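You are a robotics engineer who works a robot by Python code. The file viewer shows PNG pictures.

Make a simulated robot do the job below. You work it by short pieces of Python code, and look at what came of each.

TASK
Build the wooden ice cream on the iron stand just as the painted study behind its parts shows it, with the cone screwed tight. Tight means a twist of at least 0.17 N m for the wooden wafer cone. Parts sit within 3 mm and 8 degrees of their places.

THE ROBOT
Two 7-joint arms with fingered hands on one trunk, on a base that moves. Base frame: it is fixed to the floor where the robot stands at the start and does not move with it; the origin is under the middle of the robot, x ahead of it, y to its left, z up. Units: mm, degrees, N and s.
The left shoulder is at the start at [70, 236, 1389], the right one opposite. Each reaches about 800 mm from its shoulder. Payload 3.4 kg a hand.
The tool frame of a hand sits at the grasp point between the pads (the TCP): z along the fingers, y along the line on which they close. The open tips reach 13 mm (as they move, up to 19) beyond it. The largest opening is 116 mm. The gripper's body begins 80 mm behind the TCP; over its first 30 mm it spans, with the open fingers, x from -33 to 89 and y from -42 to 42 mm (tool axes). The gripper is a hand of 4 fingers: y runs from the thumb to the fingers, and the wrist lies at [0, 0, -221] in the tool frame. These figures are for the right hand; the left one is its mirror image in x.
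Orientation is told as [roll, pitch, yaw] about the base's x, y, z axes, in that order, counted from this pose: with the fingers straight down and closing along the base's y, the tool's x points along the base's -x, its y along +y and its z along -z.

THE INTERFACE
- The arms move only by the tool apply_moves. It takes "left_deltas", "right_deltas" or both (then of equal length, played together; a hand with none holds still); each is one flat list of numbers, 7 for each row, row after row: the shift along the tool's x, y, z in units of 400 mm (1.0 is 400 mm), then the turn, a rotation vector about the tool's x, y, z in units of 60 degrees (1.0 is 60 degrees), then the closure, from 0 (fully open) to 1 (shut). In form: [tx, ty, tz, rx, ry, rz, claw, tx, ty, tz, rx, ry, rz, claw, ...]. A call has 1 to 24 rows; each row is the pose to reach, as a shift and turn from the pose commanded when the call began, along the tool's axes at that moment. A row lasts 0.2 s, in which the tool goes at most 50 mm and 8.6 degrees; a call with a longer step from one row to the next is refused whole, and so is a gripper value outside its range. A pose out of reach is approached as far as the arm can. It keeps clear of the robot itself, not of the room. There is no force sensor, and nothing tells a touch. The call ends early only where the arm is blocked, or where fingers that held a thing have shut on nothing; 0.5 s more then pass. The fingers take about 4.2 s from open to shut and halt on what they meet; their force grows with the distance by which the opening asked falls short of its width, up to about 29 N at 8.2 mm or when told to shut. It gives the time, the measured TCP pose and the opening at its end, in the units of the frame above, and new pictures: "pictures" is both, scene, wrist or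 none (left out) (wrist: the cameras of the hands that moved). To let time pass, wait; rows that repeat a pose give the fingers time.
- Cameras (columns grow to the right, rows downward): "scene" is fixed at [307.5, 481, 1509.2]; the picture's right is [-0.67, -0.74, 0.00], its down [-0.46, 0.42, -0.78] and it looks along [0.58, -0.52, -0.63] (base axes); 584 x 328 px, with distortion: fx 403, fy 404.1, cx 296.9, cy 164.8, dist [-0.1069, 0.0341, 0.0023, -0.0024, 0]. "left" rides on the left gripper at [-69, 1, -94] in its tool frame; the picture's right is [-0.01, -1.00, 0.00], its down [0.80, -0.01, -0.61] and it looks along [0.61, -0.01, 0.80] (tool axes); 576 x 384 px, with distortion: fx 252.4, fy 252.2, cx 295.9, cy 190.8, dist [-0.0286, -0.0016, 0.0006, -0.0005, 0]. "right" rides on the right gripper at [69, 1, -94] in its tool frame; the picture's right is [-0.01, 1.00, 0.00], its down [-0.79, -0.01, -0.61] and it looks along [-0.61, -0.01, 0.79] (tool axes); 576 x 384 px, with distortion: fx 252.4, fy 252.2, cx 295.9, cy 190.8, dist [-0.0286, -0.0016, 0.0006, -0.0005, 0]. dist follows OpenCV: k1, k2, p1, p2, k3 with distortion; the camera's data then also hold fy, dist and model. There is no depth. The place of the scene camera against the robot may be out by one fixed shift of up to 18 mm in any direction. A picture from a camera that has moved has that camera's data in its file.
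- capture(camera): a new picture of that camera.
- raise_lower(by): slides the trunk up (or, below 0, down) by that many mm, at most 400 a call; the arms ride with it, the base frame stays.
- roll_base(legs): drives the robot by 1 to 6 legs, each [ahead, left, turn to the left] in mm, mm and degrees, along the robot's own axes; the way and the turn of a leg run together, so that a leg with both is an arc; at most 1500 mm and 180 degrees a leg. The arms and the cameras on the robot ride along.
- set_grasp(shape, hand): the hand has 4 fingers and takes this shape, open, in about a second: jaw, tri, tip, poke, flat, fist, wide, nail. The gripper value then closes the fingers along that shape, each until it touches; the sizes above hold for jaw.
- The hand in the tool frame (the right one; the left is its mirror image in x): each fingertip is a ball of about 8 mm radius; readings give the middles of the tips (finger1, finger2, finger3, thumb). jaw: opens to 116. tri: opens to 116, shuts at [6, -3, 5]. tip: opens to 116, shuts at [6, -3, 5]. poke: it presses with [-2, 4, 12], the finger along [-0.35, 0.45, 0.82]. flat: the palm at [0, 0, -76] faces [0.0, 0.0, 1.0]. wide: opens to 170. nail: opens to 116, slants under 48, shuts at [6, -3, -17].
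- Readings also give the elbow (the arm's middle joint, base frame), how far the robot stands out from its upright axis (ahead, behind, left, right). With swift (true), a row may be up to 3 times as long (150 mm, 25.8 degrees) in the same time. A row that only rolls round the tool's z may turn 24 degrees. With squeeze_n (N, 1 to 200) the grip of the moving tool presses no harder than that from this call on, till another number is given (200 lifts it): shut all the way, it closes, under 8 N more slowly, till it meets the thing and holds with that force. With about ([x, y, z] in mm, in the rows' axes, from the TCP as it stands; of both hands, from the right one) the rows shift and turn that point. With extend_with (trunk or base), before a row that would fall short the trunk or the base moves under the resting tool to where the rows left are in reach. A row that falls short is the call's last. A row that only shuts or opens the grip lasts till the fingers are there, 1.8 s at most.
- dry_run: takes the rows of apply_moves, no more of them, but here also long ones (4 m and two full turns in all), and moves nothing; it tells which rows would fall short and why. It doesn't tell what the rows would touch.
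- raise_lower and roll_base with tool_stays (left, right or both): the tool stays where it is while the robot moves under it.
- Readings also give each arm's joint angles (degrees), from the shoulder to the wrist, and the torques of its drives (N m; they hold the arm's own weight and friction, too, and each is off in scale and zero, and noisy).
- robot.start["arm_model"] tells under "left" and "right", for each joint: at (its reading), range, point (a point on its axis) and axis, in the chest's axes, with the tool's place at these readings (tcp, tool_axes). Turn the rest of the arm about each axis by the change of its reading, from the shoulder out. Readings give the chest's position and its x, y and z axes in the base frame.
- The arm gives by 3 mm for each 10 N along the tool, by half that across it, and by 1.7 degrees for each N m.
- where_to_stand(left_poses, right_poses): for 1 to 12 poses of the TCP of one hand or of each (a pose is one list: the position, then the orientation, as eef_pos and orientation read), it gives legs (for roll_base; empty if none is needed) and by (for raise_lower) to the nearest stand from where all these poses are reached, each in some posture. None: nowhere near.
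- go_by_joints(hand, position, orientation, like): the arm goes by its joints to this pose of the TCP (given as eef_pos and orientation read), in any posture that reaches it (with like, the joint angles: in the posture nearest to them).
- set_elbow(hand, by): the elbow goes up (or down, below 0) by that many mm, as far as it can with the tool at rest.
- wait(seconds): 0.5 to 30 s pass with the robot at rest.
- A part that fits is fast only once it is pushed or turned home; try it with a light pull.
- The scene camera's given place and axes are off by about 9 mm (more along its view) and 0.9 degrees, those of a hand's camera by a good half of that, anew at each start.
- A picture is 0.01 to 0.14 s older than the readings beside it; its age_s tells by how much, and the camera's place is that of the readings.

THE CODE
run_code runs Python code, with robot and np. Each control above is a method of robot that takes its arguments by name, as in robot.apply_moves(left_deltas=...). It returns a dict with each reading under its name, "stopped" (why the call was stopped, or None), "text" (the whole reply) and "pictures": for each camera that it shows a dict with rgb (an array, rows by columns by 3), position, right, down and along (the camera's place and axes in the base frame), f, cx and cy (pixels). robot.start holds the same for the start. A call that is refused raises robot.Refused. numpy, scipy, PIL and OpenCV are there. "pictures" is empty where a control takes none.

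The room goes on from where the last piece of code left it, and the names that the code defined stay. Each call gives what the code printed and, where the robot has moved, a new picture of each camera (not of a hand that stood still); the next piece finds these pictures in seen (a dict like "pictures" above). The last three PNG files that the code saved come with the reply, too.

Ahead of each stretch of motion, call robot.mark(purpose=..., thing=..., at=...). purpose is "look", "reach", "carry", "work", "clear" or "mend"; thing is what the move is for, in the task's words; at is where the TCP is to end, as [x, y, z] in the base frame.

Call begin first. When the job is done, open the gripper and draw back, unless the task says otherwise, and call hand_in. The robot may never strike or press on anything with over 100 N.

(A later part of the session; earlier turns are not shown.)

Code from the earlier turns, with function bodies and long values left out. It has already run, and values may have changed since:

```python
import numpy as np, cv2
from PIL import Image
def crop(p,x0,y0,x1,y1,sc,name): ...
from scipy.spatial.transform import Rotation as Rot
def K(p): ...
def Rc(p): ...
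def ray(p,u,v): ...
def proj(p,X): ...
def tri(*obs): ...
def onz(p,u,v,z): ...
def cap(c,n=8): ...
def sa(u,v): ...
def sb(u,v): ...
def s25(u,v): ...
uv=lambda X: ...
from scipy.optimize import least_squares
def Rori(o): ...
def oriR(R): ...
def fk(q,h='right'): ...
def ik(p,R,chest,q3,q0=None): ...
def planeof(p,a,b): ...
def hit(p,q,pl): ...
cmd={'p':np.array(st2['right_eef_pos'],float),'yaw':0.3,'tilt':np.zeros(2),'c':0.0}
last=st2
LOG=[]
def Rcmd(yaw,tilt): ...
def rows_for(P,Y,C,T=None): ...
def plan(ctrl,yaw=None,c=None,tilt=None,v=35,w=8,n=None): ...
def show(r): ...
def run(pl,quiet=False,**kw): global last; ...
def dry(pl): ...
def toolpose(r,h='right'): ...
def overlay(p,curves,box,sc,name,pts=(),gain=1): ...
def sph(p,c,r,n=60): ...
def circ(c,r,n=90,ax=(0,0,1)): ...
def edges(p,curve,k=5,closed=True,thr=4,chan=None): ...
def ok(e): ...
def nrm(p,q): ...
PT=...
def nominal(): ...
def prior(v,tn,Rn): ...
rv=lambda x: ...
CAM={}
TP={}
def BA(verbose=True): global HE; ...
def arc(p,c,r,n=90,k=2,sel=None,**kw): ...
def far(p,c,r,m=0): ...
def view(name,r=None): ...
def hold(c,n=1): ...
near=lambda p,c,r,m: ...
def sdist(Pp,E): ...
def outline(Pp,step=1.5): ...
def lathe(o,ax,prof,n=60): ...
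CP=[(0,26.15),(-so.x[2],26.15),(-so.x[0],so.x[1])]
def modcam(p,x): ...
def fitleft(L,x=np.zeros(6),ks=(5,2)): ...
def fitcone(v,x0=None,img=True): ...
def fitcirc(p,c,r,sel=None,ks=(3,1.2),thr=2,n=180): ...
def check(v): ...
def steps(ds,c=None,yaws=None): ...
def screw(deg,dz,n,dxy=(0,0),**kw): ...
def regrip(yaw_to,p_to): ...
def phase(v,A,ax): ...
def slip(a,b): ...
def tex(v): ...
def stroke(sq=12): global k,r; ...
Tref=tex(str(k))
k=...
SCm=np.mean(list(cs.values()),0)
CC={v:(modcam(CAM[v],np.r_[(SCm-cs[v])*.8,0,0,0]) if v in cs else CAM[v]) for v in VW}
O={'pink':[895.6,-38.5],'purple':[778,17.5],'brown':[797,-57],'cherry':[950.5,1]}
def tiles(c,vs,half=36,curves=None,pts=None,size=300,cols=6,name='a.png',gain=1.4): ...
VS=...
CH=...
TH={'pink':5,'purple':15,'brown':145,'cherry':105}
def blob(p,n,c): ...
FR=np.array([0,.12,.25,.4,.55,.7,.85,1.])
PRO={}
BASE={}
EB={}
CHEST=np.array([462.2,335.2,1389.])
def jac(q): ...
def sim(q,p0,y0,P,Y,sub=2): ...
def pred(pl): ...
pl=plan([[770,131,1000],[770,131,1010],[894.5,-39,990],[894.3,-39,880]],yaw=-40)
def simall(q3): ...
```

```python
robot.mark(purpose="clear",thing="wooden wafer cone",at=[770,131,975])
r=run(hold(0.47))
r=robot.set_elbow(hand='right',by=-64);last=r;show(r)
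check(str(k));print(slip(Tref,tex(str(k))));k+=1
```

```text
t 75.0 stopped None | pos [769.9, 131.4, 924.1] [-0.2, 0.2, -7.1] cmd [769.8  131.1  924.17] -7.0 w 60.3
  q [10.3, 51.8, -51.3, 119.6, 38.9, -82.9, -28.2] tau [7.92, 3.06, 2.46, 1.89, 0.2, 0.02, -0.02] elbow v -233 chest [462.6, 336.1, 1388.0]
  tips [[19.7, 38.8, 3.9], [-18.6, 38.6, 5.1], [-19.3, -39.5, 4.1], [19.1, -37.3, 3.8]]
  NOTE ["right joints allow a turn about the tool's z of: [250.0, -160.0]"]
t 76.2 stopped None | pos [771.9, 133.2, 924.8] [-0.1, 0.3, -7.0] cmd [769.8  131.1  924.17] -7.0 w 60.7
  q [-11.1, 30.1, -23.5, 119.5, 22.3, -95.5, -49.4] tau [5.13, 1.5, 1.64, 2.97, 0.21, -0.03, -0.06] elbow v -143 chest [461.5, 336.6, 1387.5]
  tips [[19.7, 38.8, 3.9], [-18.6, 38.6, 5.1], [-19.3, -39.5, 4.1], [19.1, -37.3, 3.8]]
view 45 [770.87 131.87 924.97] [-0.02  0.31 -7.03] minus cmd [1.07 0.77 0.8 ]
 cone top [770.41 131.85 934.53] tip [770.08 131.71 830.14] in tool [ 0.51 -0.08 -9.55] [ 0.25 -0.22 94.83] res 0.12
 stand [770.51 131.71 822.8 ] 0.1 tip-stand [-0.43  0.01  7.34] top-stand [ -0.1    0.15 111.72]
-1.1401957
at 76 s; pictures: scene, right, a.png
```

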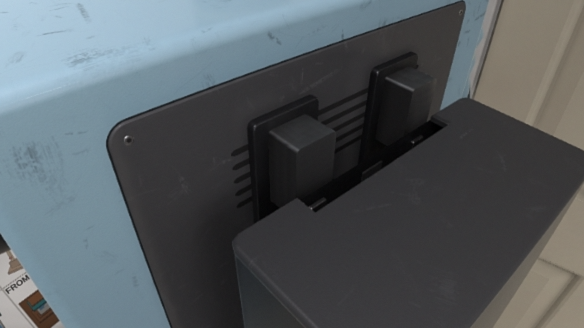

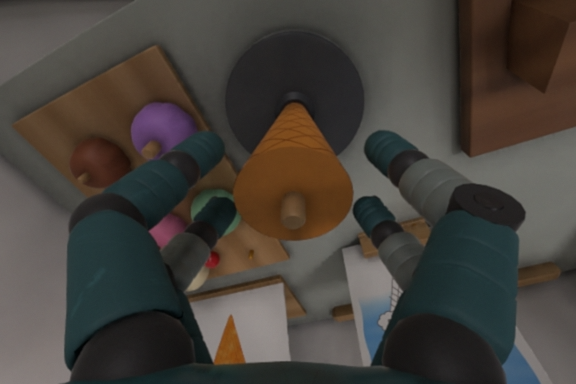

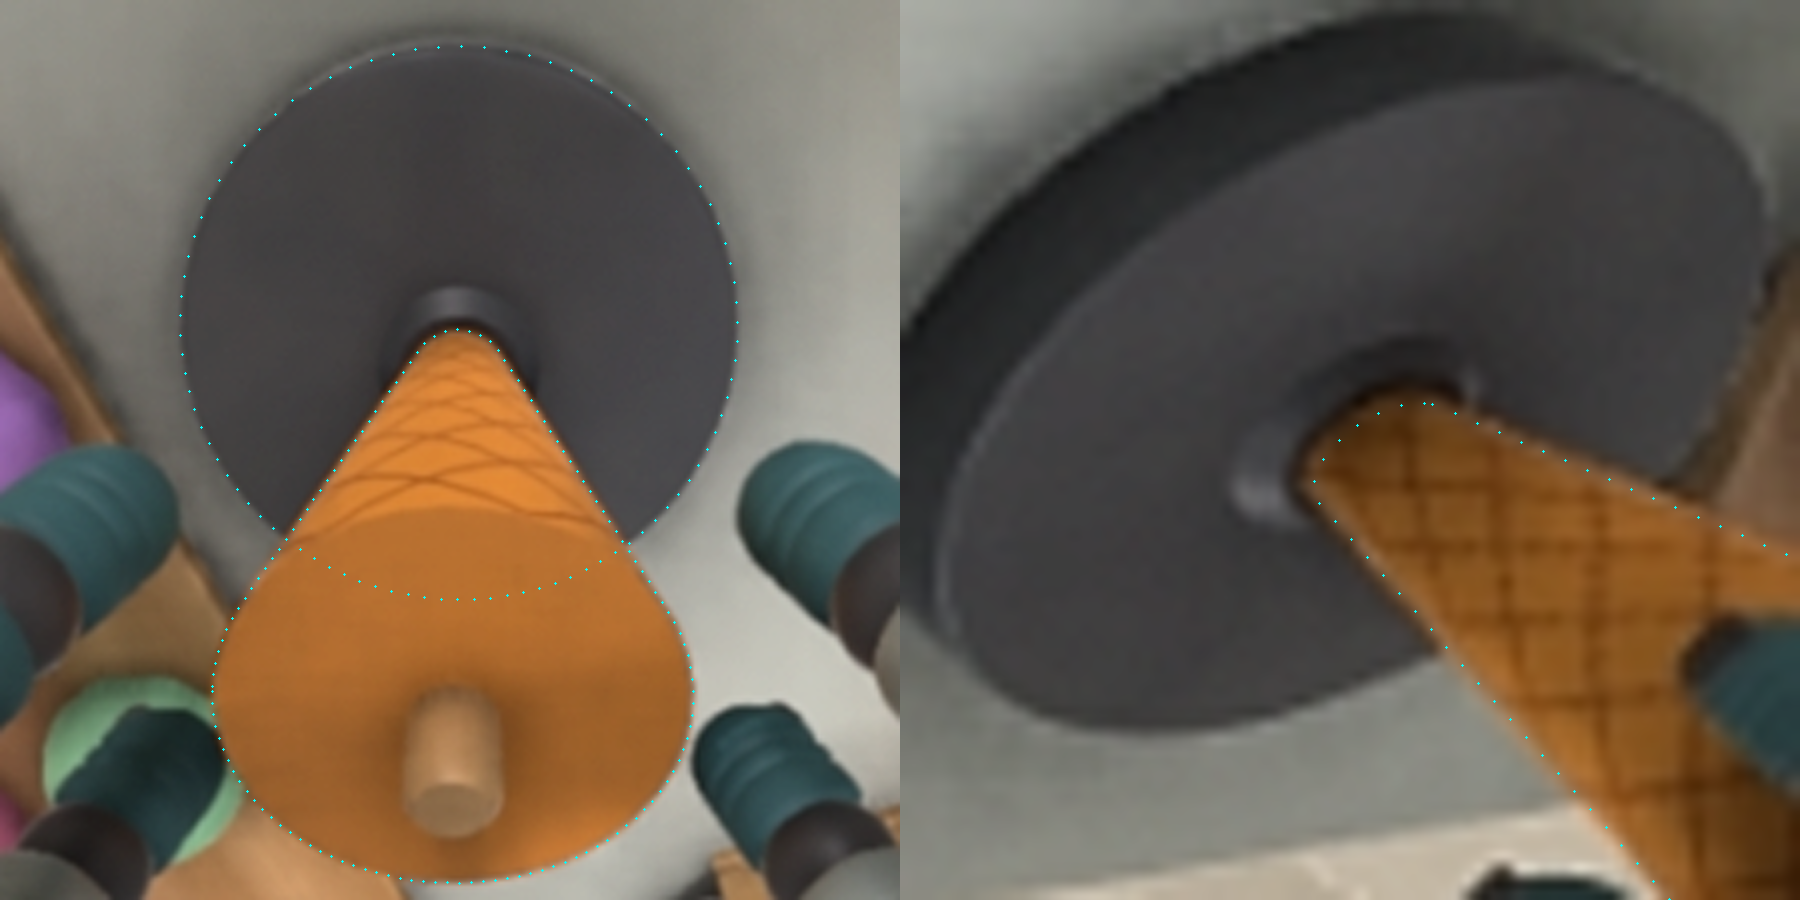

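```python
robot.mark(purpose="reach",thing="pink scoop",at=[894.6,-38.7,822.5])
pl=plan([[770,131,1000],[770,131,1010],[894.3,-39,975],[894.3,-39,930],[894.3,-39,862]],yaw=-40,v=40);pred(pl);print(pl[0][:4])
r=run(pl)
def fitobj(v,n,x0,tilt=False,sel=None,prof=None):
    p=CAM[v];prof=prof or PRO[n];e=blob(p,n,np.array(x0[:3])+[0,0,prof[-1][0]*.35])
    if sel:e=e[sel(e)]
    so=least_squares(lambda x:np.r_[sdist(proj(p,lathe(x,(0,0,1),prof)),e),(x[2]-x0[2])*np.ones(30)*.5],x0[:3],loss='cauchy',f_scale=.7)
    return so.x,e
v=str(k);k+=1;p=view(v);CC[v]=p;vp1=v
x,e=fitobj(v,'pink',BASE['pink']);print(x,BASE['pink'])
overlay(p,[outline(proj(p,lathe(BASE[n],(0,0,1),PRO[n]))) for n in BASE],(0,0,576,384),2.5,'a.png',gain=1.3)
```

```text
elbow v [-145, -146, -154, -161, -166, -170, -172, -168, -161, -158] q end [  9.  26.  -7.  74.  27. -82. -51.]
[[769.91 130.99 937.97]
 [773.16 126.6  966.78]
 [792.61 100.05 985.27]
 [815.8   68.35 983.62]]
t 78.8 stopped None | pos [894.6, -39.5, 864.4] [-0.2, 0.1, -40.1] cmd [894.3 -39.  862. ] -40.0 w 60.7
  q [8.6, 27.3, -6.9, 75.3, 28.0, -82.5, -50.4] tau [10.63, 4.17, 2.22, 2.48, 0.08, 0.09, 0.11] elbow v -161 chest [462.8, 335.1, 1389.7]
  tips [[19.7, 38.8, 3.9], [-18.6, 38.6, 5.1], [-19.3, -39.5, 4.1], [19.1, -37.3, 3.8]]
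  NOTE ["right joints allow a turn about the tool's z of: [250.0, -140.0]"]
view 46 [894.77 -39.63 864.13] [ -0.22   0.06 -40.12] minus cmd [ 0.47 -0.63  2.13]
[895.8  -38.62 806.08] [894.58 -38.7  806.07]
at 79 s; pictures: scene, right, a.png
```

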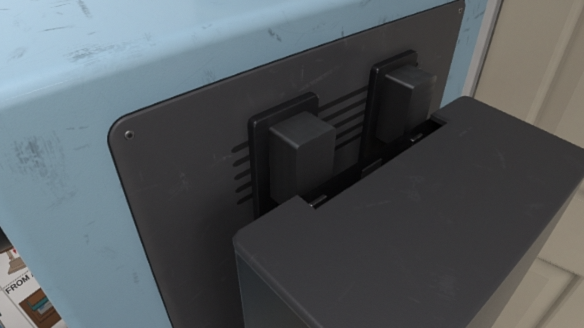

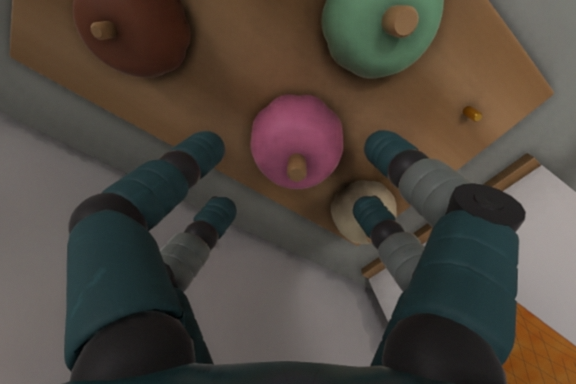

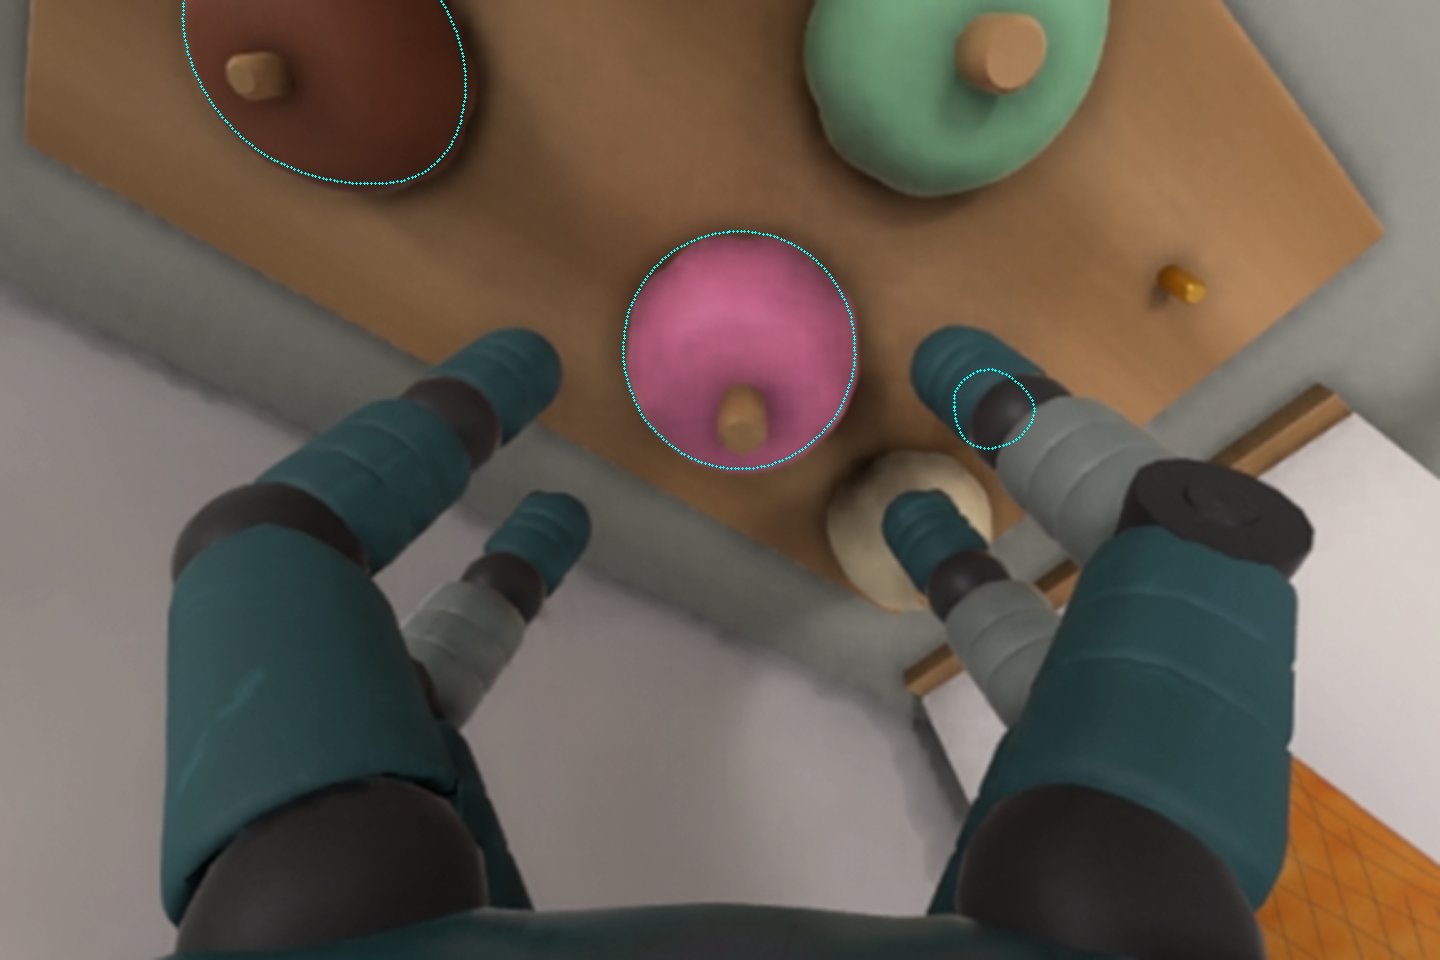

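```python
print('b2',tri((CC['1'],*PT['b2']['1']),(CC['2'],*PT['b2']['2']),(p,*s25(1385,234))),'b3',tri((CC['1'],190+-18,0+89.6),(p,*s25(25,141))))
r=run(plan([[895.1,-38.2,850],[895.1,-38.2,821.5]],n=4))
v=str(k);k+=1;p=view(v);CC[v]=p;vp2=v
x,e=fitobj(v,'pink',BASE['pink']);t,R=TP[v];print(x,R.T@(x-t))
overlay(p,[outline(proj(p,lathe(x,(0,0,1),PRO['pink'])),3)],(100,0,500,300),3.5,'a.png',gain=1.3)
```

```text
b2 (array([973.25,  98.32, 806.38]), [0.8, 0.1, 0.8]) b3 (array([ 753.25, -125.79,  807.68]), [2.3, 2.3])
t 80.3 stopped None | pos [895.3, -37.5, 822.8] [-0.2, 0.1, -40.1] cmd [895.1 -38.2 821.5] -40.0 w 60.7
  q [11.3, 24.8, -8.9, 64.9, 26.7, -75.0, -52.6] tau [10.46, 3.81, 1.6, 2.23, 0.15, 0.04, 0.04] elbow v -154 chest [462.8, 335.1, 1389.7]
  tips [[19.7, 38.8, 3.9], [-18.6, 38.6, 5.1], [-19.3, -39.5, 4.1], [19.1, -37.3, 3.8]]
  NOTE ["right joints allow a turn about the tool's z of: [270.0, -130.0]"]
view 47 [894.43 -37.58 822.24] [ -0.22   0.07 -40.12] minus cmd [-0.67  0.62  0.74]
[895.06 -37.72 805.32] [-0.6   0.37 16.92]
at 80 s; pictures: scene, right, a.png
```

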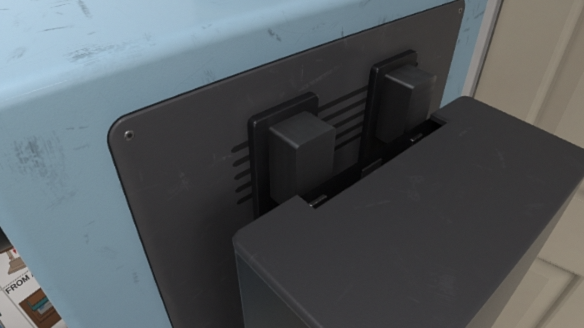

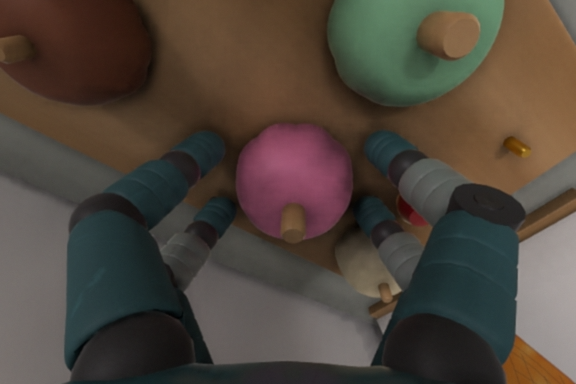

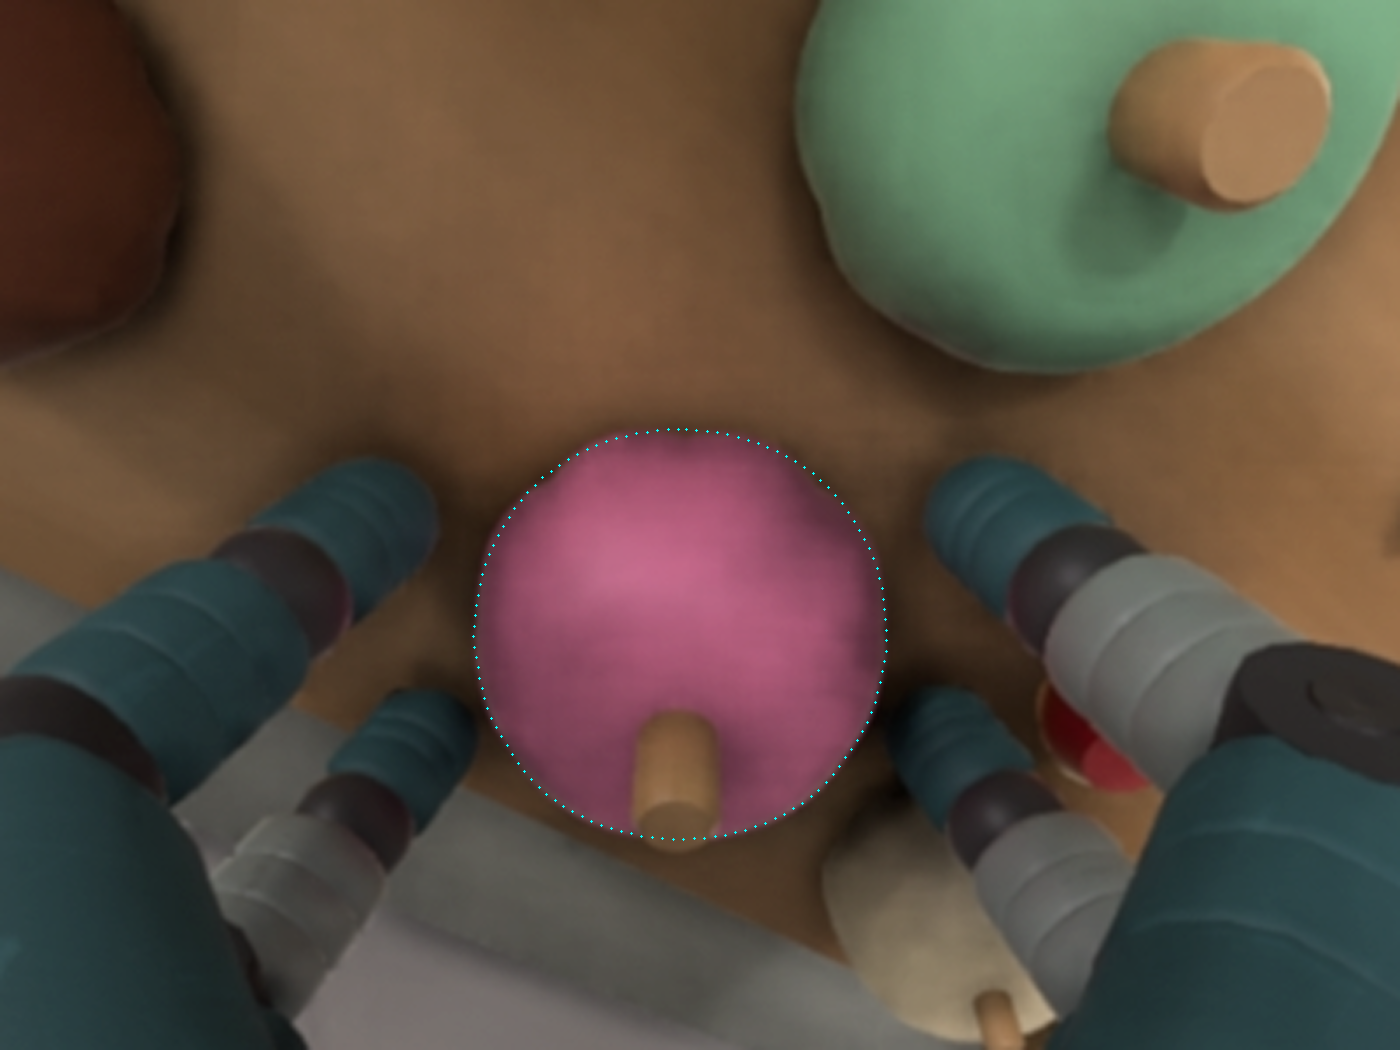

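```python
r=run(hold(1.0),squeeze_n=16)
v=str(k);k+=1;p=view(v);CC[v]=p;vp3=v
x,e=fitobj(v,'pink',BASE['pink']);t,R=TP[v];print(x,R.T@(x-t))
e0=blob(CAM[vp2],'pink',BASE['pink']+[0,0,14])
overlay(p,[e0],(195,90,395,270),6,'a.png',gain=1.3)
```

```text
t 81.8 stopped None | pos [894.5, -38.3, 822.9] [-0.2, 0.1, -40.1] cmd [895.1 -38.2 821.5] -40.0 w 39.8
  q [11.3, 24.8, -8.9, 64.8, 26.7, -74.9, -52.6] tau [11.04, 4.46, 1.97, 2.51, 0.09, -0.04, 0.03] elbow v -154 chest [463.0, 335.1, 1389.7]
  tips [[19.0, 26.9, 3.6], [-19.2, 28.4, 4.6], [-18.4, -29.0, 4.3], [18.9, -25.5, 4.0]]
  NOTE ["right joints allow a turn about the tool's z of: [270.0, -130.0]"]
view 48 [894.43 -38.93 822.89] [ -0.24   0.06 -40.12] minus cmd [-0.67 -0.73  1.39]
[895.61 -38.87 806.24] [-0.88  0.88 16.65]
at 82 s; pictures: scene, right, a.png
```

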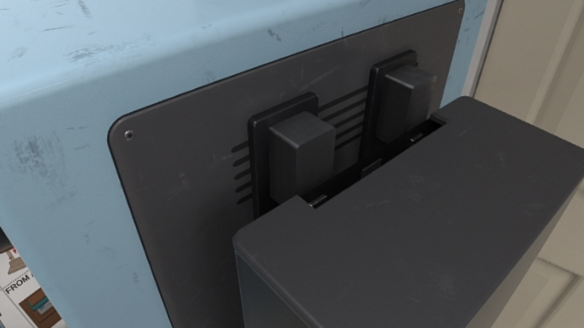

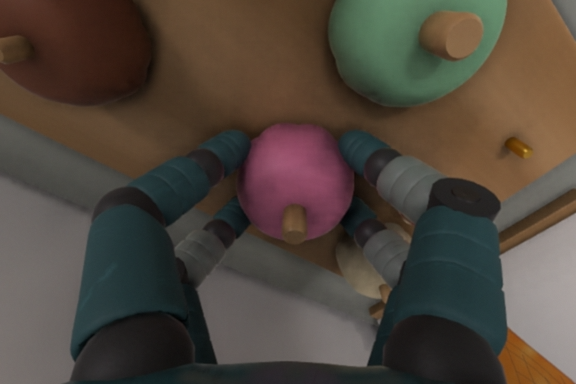

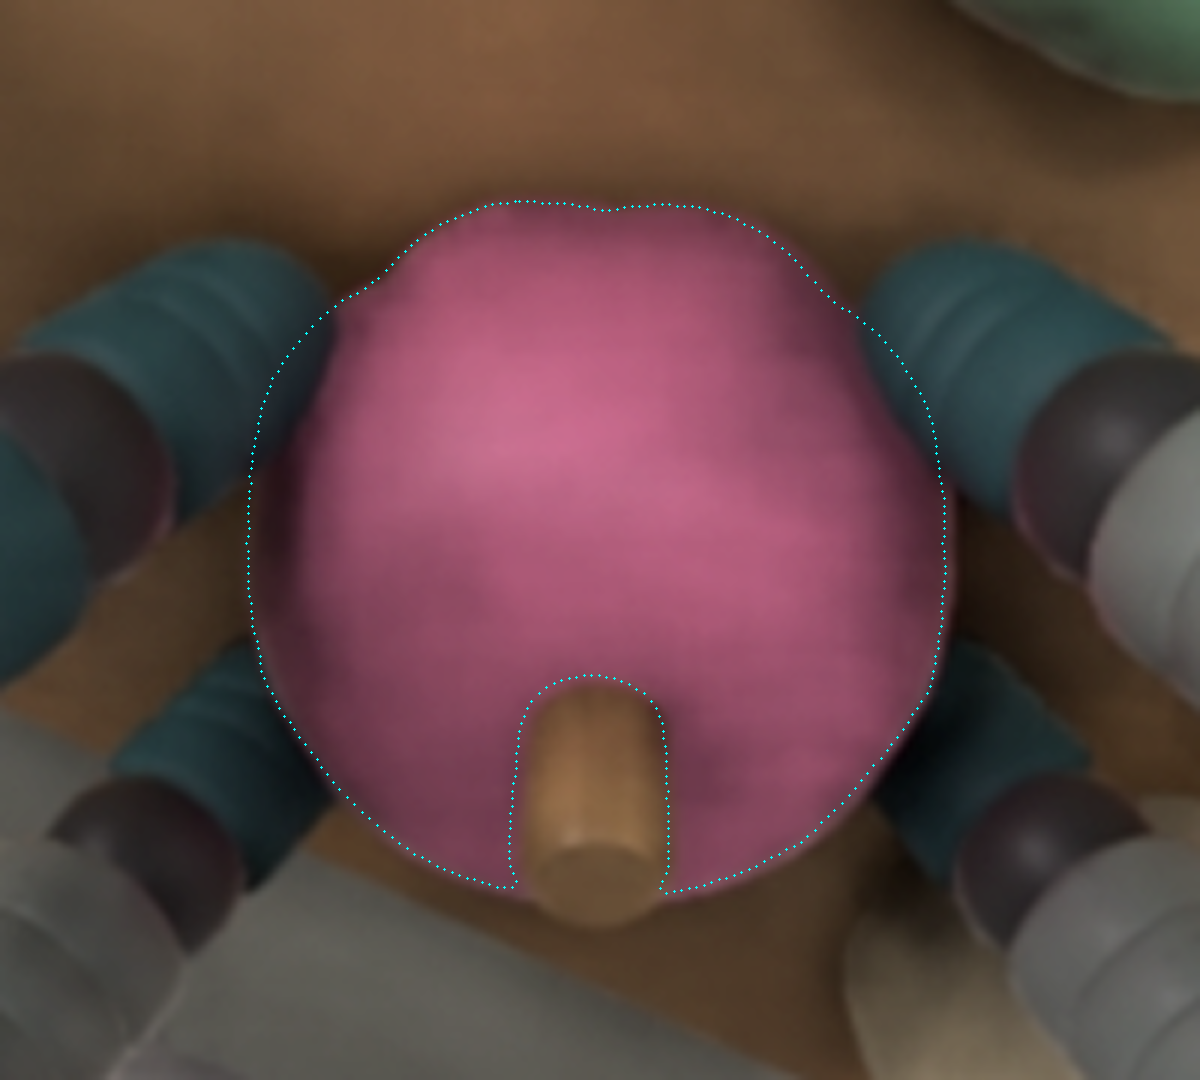

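```python
robot.mark(purpose="carry",thing="pink scoop",at=[770,131.4,950])
off=Rori([0,0,-30])@np.array([-.6,.8,0]);tg=np.array([770.14,131.36,971])-off-[.6,.1,0]
pl=plan([[895.1,-38.2,940],[895.1,-38.2,990],[830,50,1005],[*tg[:2],995],tg],yaw=-30,v=38);pred(pl);print(pl[0]);dry(pl)
r=run(pl)
v=str(k);k+=1;p=view(v);CC[v]=p;t,R=TP[v]
x,e=fitobj(v,'pink',t+R@[-.8,.8,16.4]);print(x,R.T@(x-t))
CT=np.array([770.14,131.36,934.95])
overlay(p,[outline(proj(p,lathe(CT,(0,0,1),CP)),3),proj(p,circ(SCm,54.68))],(195,30,395,270),5,'a.png',gain=1.3)
```

```text
elbow v [-153, -159, -167, -172, -172, -166, -158, -148, -137, -129, -127] q end [ -12.   25.  -18.  126.   20. -105.  -30.]
[[895.09 -38.19 833.89]
 [894.89 -37.92 859.85]
 [893.14 -35.55 897.05]
 [887.06 -27.35 932.83]
 [873.53  -9.12 962.08]
 [854.1   16.97 980.04]
 [832.43  45.98 988.88]
 [810.12  75.77 991.44]
 [787.79 105.48 988.31]
 [772.97 125.12 980.4 ]
 [768.62 130.87 971.  ]]
every row is in reach
right fingertips at the last pose, as now bent (base frame): [[767.0, 164.0, 968.0], [800.0, 147.0, 967.0], [772.0, 98.0, 968.0], [740.0, 118.0, 968.0]]
t 84.6 stopped None | pos [770.3, 131.0, 971.5] [-0.3, 0.0, -29.9] cmd [768.62 130.87 971.  ] -30.0 w 40.1
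  q [-12.9, 24.8, -17.3, 127.4, 19.5, -105.9, -30.6] tau [4.85, 1.76, 1.3, 3.4, 0.25, -0.01, -0.02] elbow v -123 chest [462.1, 333.8, 1388.5]
  tips [[19.0, 26.9, 3.6], [-19.2, 28.4, 4.6], [-18.4, -29.0, 4.3], [18.9, -25.5, 4.0]]
  NOTE ["right joints allow a turn about the tool's z of: [100.0, -170.0]"]
view 49 [769.27 130.8  971.64] [ -0.27  -0.02 -29.99] minus cmd [ 0.65 -0.07  0.64]
[770.18 131.09 954.82] [-0.64  0.79 16.82]
at 85 s; pictures: scene, right, a.png
```

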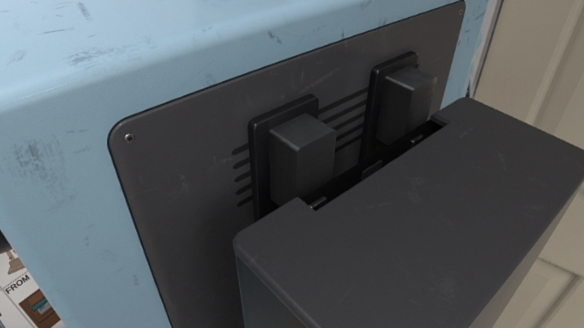

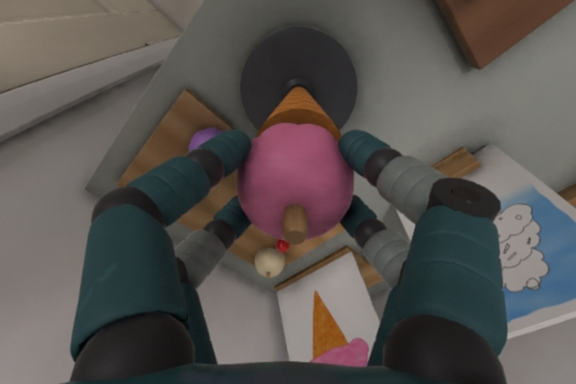

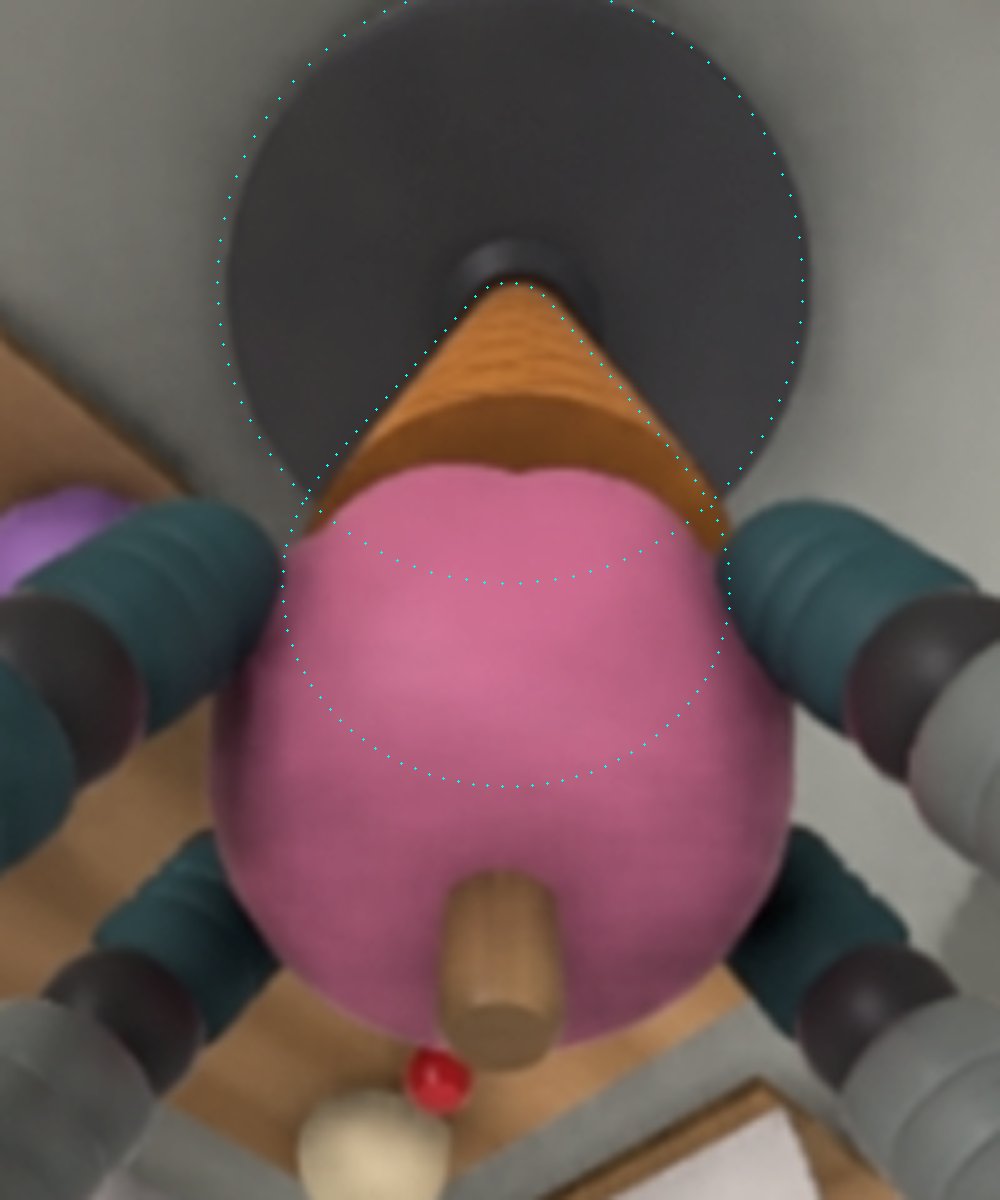

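```python
def locate(v,rim=True,vmax=122,extra=None):
    p=CAM[v];x=np.zeros(6)
    for kk in (4,1.5,1.2):
        q=modcam(p,x)
        e1=arc(q,SCm,54.68,n=180,k=kk,thr=2,sel=lambda X,u:u[:,1]<min(vmax,proj(q,SCm)[0,1]+22))
        e2=arc(q,CT,26.18,n=180,k=kk,thr=3,sel=lambda X,u:u[:,1]<vmax) if rim else np.zeros((0,2))
        e3=ok(edges(q,outline(proj(q,lathe(CT,(0,0,1),CP)),1),kk));e3=e3[e3[:,1]<min(vmax,proj(q,circ(CT,26)).min(0)[1]+3)]
        def cr(q,e,c,r):
            if not len(e):return []
            d=nrm(q,e)@Rc(q).T;t=q['position'];lam=(c[2]-t[2])/d[:,2];return (np.linalg.norm((t+d*lam[:,None])[:,:2]-c[:2],axis=1)-r)*252/lam
        def f(x):
            q=modcam(p,x);return np.r_[cr(q,e1,SCm,54.68),cr(q,e2,CT,26.18),sdist(proj(q,lathe(CT,(0,0,1),CP)),e3) if len(e3) else [],np.tile(x[:3]*.1,30),np.tile(x[3:]*1.2,30)]
        so=least_squares(f,x,loss='soft_l1',f_scale=.3);x=so.x
    q=modcam(p,x);R=Rc(q)@HE[1].T;t=q['position']-R@HE[0];CC[v]=q
    print(' locate',x,'n',len(e1),len(e2),len(e3),'res',round(np.median(abs(so.fun[:-180])),2),'tcp',t,oriR(R))
    return t,R,np.vstack([e1,e2,e3])
t,R,e=locate(v)
print('scoop base',t+R@[-.64,.79,16],'target',CT)
# peg of the held scoop, before and after the grasp
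def fitpeg(p,top,r,h,x0=None):
    x=np.r_[top]
    prof=[(-h,r),(-1.2,r),(0,r-.9)]
    for kk in(5,2):
        e=ok(edges(p,outline(proj(p,lathe(x,(0,0,1),prof)),1),kk))
        x=least_squares(lambda x:np.r_[sdist(proj(p,lathe(x,(0,0,1),prof)),e),(x[2]-top[2])*np.ones(30)],x,loss='soft_l1',f_scale=.4).x
    return x,e
ims=[]
for vv,zz in((vp1,851),(vp2,851),(v,TP[v][0][2]+28.8)):
    tt,RR=TP[vv];x,e=fitpeg(CAM[vv],np.r_[tt[:2]+[.7,0],zz],4.5,13);print(vv,x,RR.T@(x-tt))
    ims.append(overlay(CAM[vv],[outline(proj(CAM[vv],lathe(x,(0,0,1),[(-13,4.5),(-1.2,4.5),(0,3.6)])))],(265,145,325,255),8,None,pts=[e],gain=1.4))
Image.fromarray(np.hstack(ims)).save('a.png')
```

```text
locate [-1.34 -0.9  -0.57 -0.08 -0.06 -0.01] n 111 38 74 res 0.2 tcp [768.02 129.75 971.18] [ -0.31  -0.11 -30.  ]
scoop base [768.95 130.02 955.18] target [770.14 131.36 934.95]
46 [895.94 -38.68 851.06] [-0.3   1.53 13.06]
47 [894.36 -37.54 851.11] [  0.11  -0.13 -28.87]
49 [ 769.93  131.01 1000.49] [ -0.48   0.38 -28.85]
at 85 s; pictures: a.png
```

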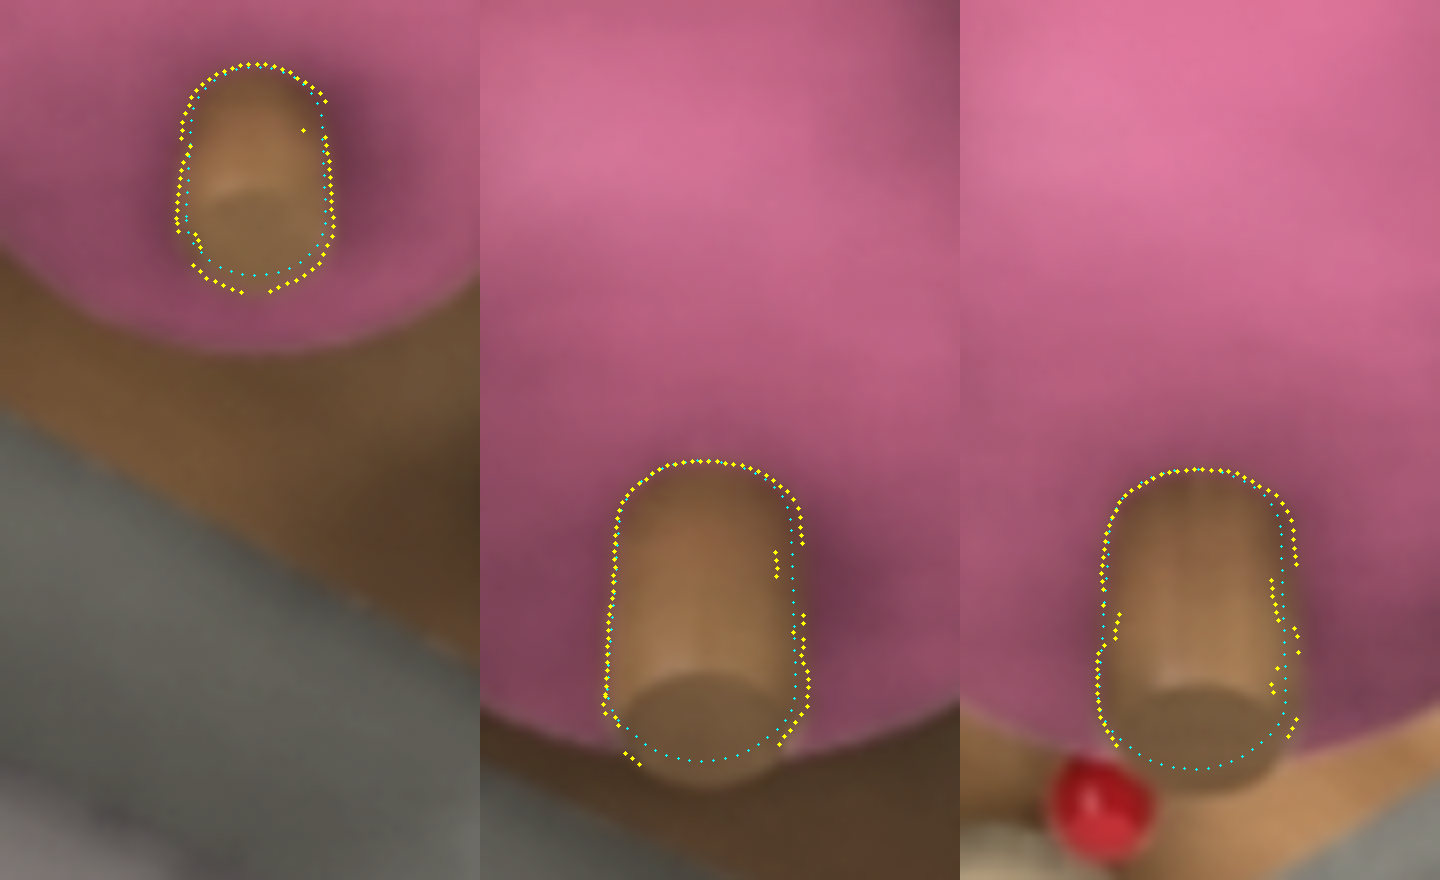

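```python
def look(n,inh,rim=True,ztop=None):
    global k,v,p
    v=str(k);k+=1;p=view(v);t0,R0_=TP[v]
    x,e=fitobj(v,n,t0+R0_@np.array(inh));ih=R0_.T@(x-t0)
    t,R,e2=locate(v,rim=rim);b=t+R@ih
    print(' in hand',ih,'base',b,'off axis',b[:2]-CT[:2],'tcp-cmd',t-cmd['p'])
    overlay(CC[v],[outline(proj(CC[v],lathe(b,(0,0,1),PRO[n])),3)],(195,20,395,270),4.5,'a.png',pts=[e2[::3]],gain=1.3)
    return b
r=run(steps([[.9,1,-2],[1.2,1.3,-5]]))
b=look('pink',[-.6,.8,16.6])
```

```text
t 85.6 stopped None | pos [770.5, 132.1, 966.2] [-0.3, 0.0, -29.9] cmd [769.82 132.17 966.  ] -30.0 w 40.1
  q [-12.6, 24.6, -17.8, 126.4, 19.2, -105.1, -30.7] tau [5.79, 0.61, 1.12, 3.02, 0.2, 0.06, 0.07] elbow v -121 chest [462.0, 333.9, 1388.5]
  tips [[19.0, 26.9, 3.6], [-19.2, 28.4, 4.6], [-18.4, -29.0, 4.3], [18.9, -25.5, 4.0]]
  NOTE ["right joints allow a turn about the tool's z of: [100.0, -170.0]"]
view 50 [770.38 132.3  966.59] [ -0.3   -0.03 -29.93] minus cmd [0.56 0.13 0.59]
 locate [-0.96 -0.73 -0.16 -0.11 -0.05 -0.01] n 111 35 77 res 0.18 tcp [769.49 131.38 966.55] [ -0.37  -0.12 -29.94]
 in hand [-0.71  0.83 16.94] base [770.5  131.63 949.6 ] off axis [0.36 0.27] tcp-cmd [-0.33 -0.79  0.55]
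at 86 s; pictures: scene, right, a.png
```

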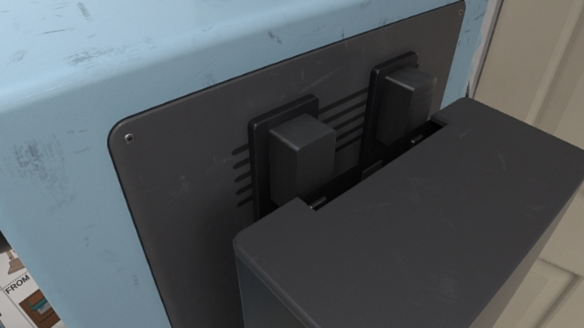

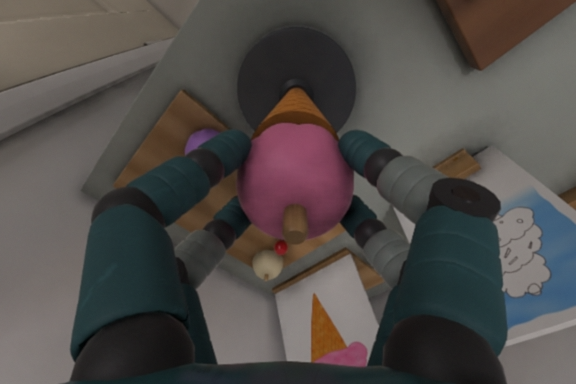

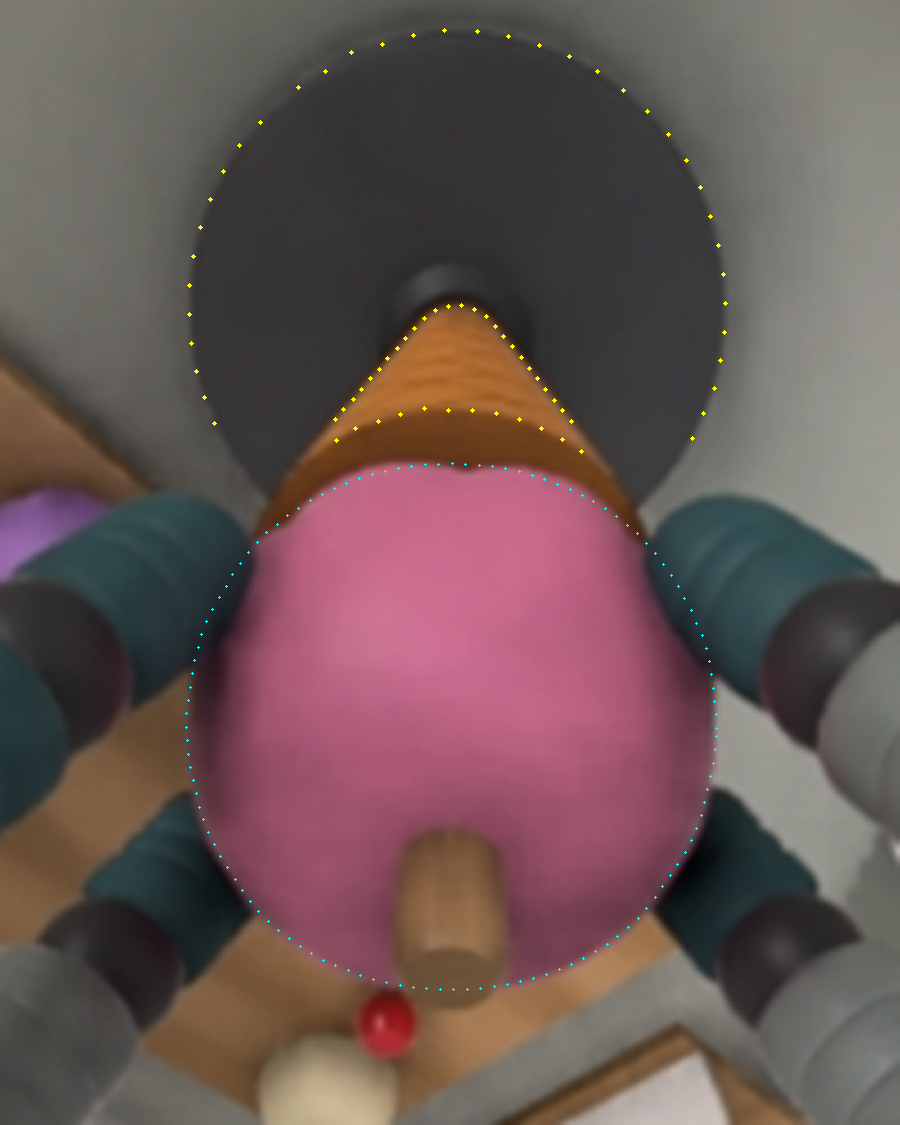

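```python
r=run(steps([[-.1,-.1,-3],[-.2,-.1,-7]]))
b=look('pink',[-.6,.8,16.6])
if b[2]<944.5:
    robot.mark(purpose="work",thing="pink scoop",at=[769.3,131.2,950.5])
    r=run(steps([[0,0,-4],[0,0,-8],[0,0,-11]]))
    b=look('pink',[-.6,.8,16.6])
```

```text
t 86.6 stopped None | pos [769.8, 131.8, 959.9] [-0.3, 0.0, -29.9] cmd [769.62 132.07 959.  ] -30.0 w 40.1
  q [-12.9, 24.6, -18.1, 125.5, 18.9, -103.9, -30.8] tau [5.86, 1.49, 1.59, 2.82, 0.11, 0.23, -0.02] elbow v -122 chest [461.8, 333.9, 1388.5]
  tips [[19.0, 26.9, 3.6], [-19.2, 28.4, 4.6], [-18.4, -29.0, 4.3], [18.9, -25.5, 4.0]]
  NOTE ["right joints allow a turn about the tool's z of: [100.0, -170.0]"]
view 51 [769.36 131.92 960.01] [ -0.27   0.01 -29.97] minus cmd [-0.26 -0.15  1.01]
 locate [-0.64  0.01  0.53 -0.11 -0.08 -0.01] n 111 29 83 res 0.19 tcp [768.86 131.73 960.71] [ -0.32  -0.12 -29.97]
 in hand [-0.65  0.76 16.88] base [769.79 131.96 943.82] off axis [-0.35  0.6 ] tcp-cmd [-0.76 -0.34  1.71]
t 87.9 stopped None | pos [770.0, 132.8, 950.0] [-0.3, 0.0, -29.9] cmd [769.62 132.07 948.  ] -30.0 w 40.1
  q [-13.3, 24.6, -18.6, 123.7, 18.4, -101.8, -31.0] tau [5.49, 1.62, 1.7, 3.31, 0.0, 0.37, -0.02] elbow v -121 chest [461.5, 337.5, 1388.0]
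  tips [[19.0, 26.9, 3.6], [-19.2, 28.4, 4.6], [-18.4, -29.0, 4.3], [18.9, -25.5, 4.0]]
  NOTE ["right joints allow a turn about the tool's z of: [100.0, -170.0]"]
view 52 [769.5  133.33 950.13] [ -0.31  -0.03 -29.92] minus cmd [-0.12  1.26  2.13]
 locate [-0.06 -1.83 -0.4  -0.    0.08 -0.01] n 106 0 79 res 0.1 tcp [769.3  131.48 949.65] [ -0.36   0.04 -29.93]
 in hand [-0.66  0.73 16.82] base [770.18 131.7  932.83] off axis [0.04 0.34] tcp-cmd [-0.32 -0.59  1.65]
at 88 s; pictures: scene, right, a.png
```

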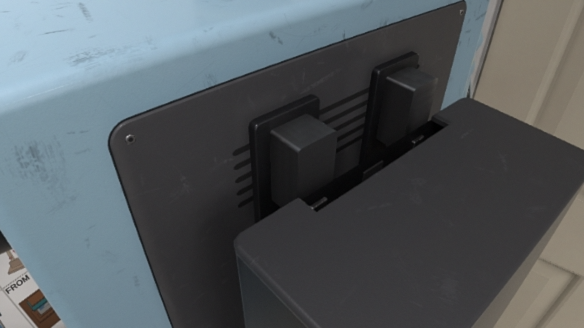

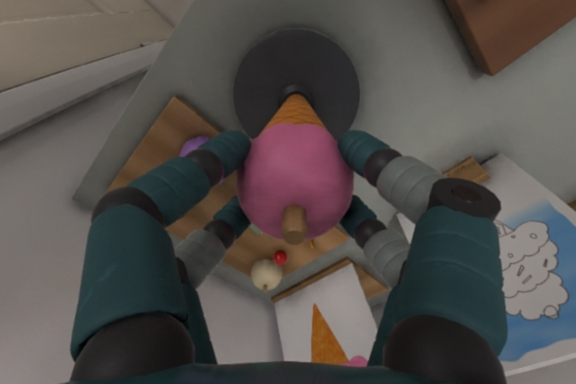

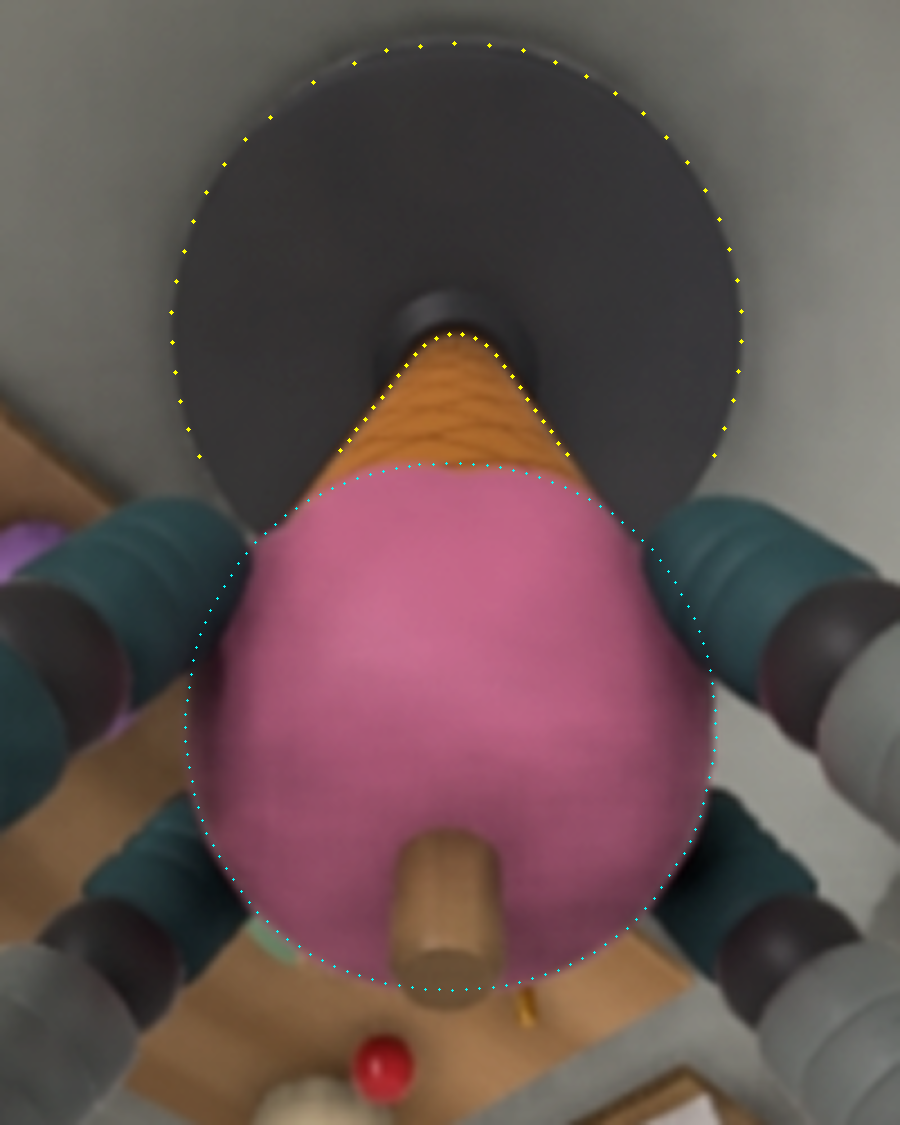

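```python
r=run(steps([[0,0,-2],[0,0,-3.5]]))
b=look('pink',[-.6,.8,16.6],rim=False)
```

```text
t 88.9 stopped None | pos [770.0, 132.8, 949.5] [-0.2, -0.1, -29.9] cmd [769.62 132.07 944.5 ] -30.0 w 40.0
  q [-13.3, 24.7, -18.6, 123.6, 18.4, -101.5, -31.0] tau [3.95, 1.34, 0.95, 1.12, -0.01, 0.16, 0.01] elbow v -123 chest [461.1, 336.6, 1387.6]
  tips [[19.0, 26.9, 3.6], [-19.2, 28.4, 4.6], [-18.4, -29.0, 4.3], [18.9, -25.5, 4.0]]
  NOTE ["right joints allow a turn about the tool's z of: [100.0, -170.0]"]
view 53 [769.72 131.82 948.47] [ -0.22  -0.14 -29.92] minus cmd [ 0.1  -0.25  3.97]
 locate [-0.24 -0.29  0.79 -0.01  0.1  -0.  ] n 109 0 80 res 0.1 tcp [769.31 131.5  949.16] [ -0.28  -0.06 -29.92]
 in hand [-0.79  0.66 16.61] base [770.3  131.61 932.55] off axis [0.16 0.25] tcp-cmd [-0.31 -0.56  4.66]
at 89 s; pictures: scene, a.png
```

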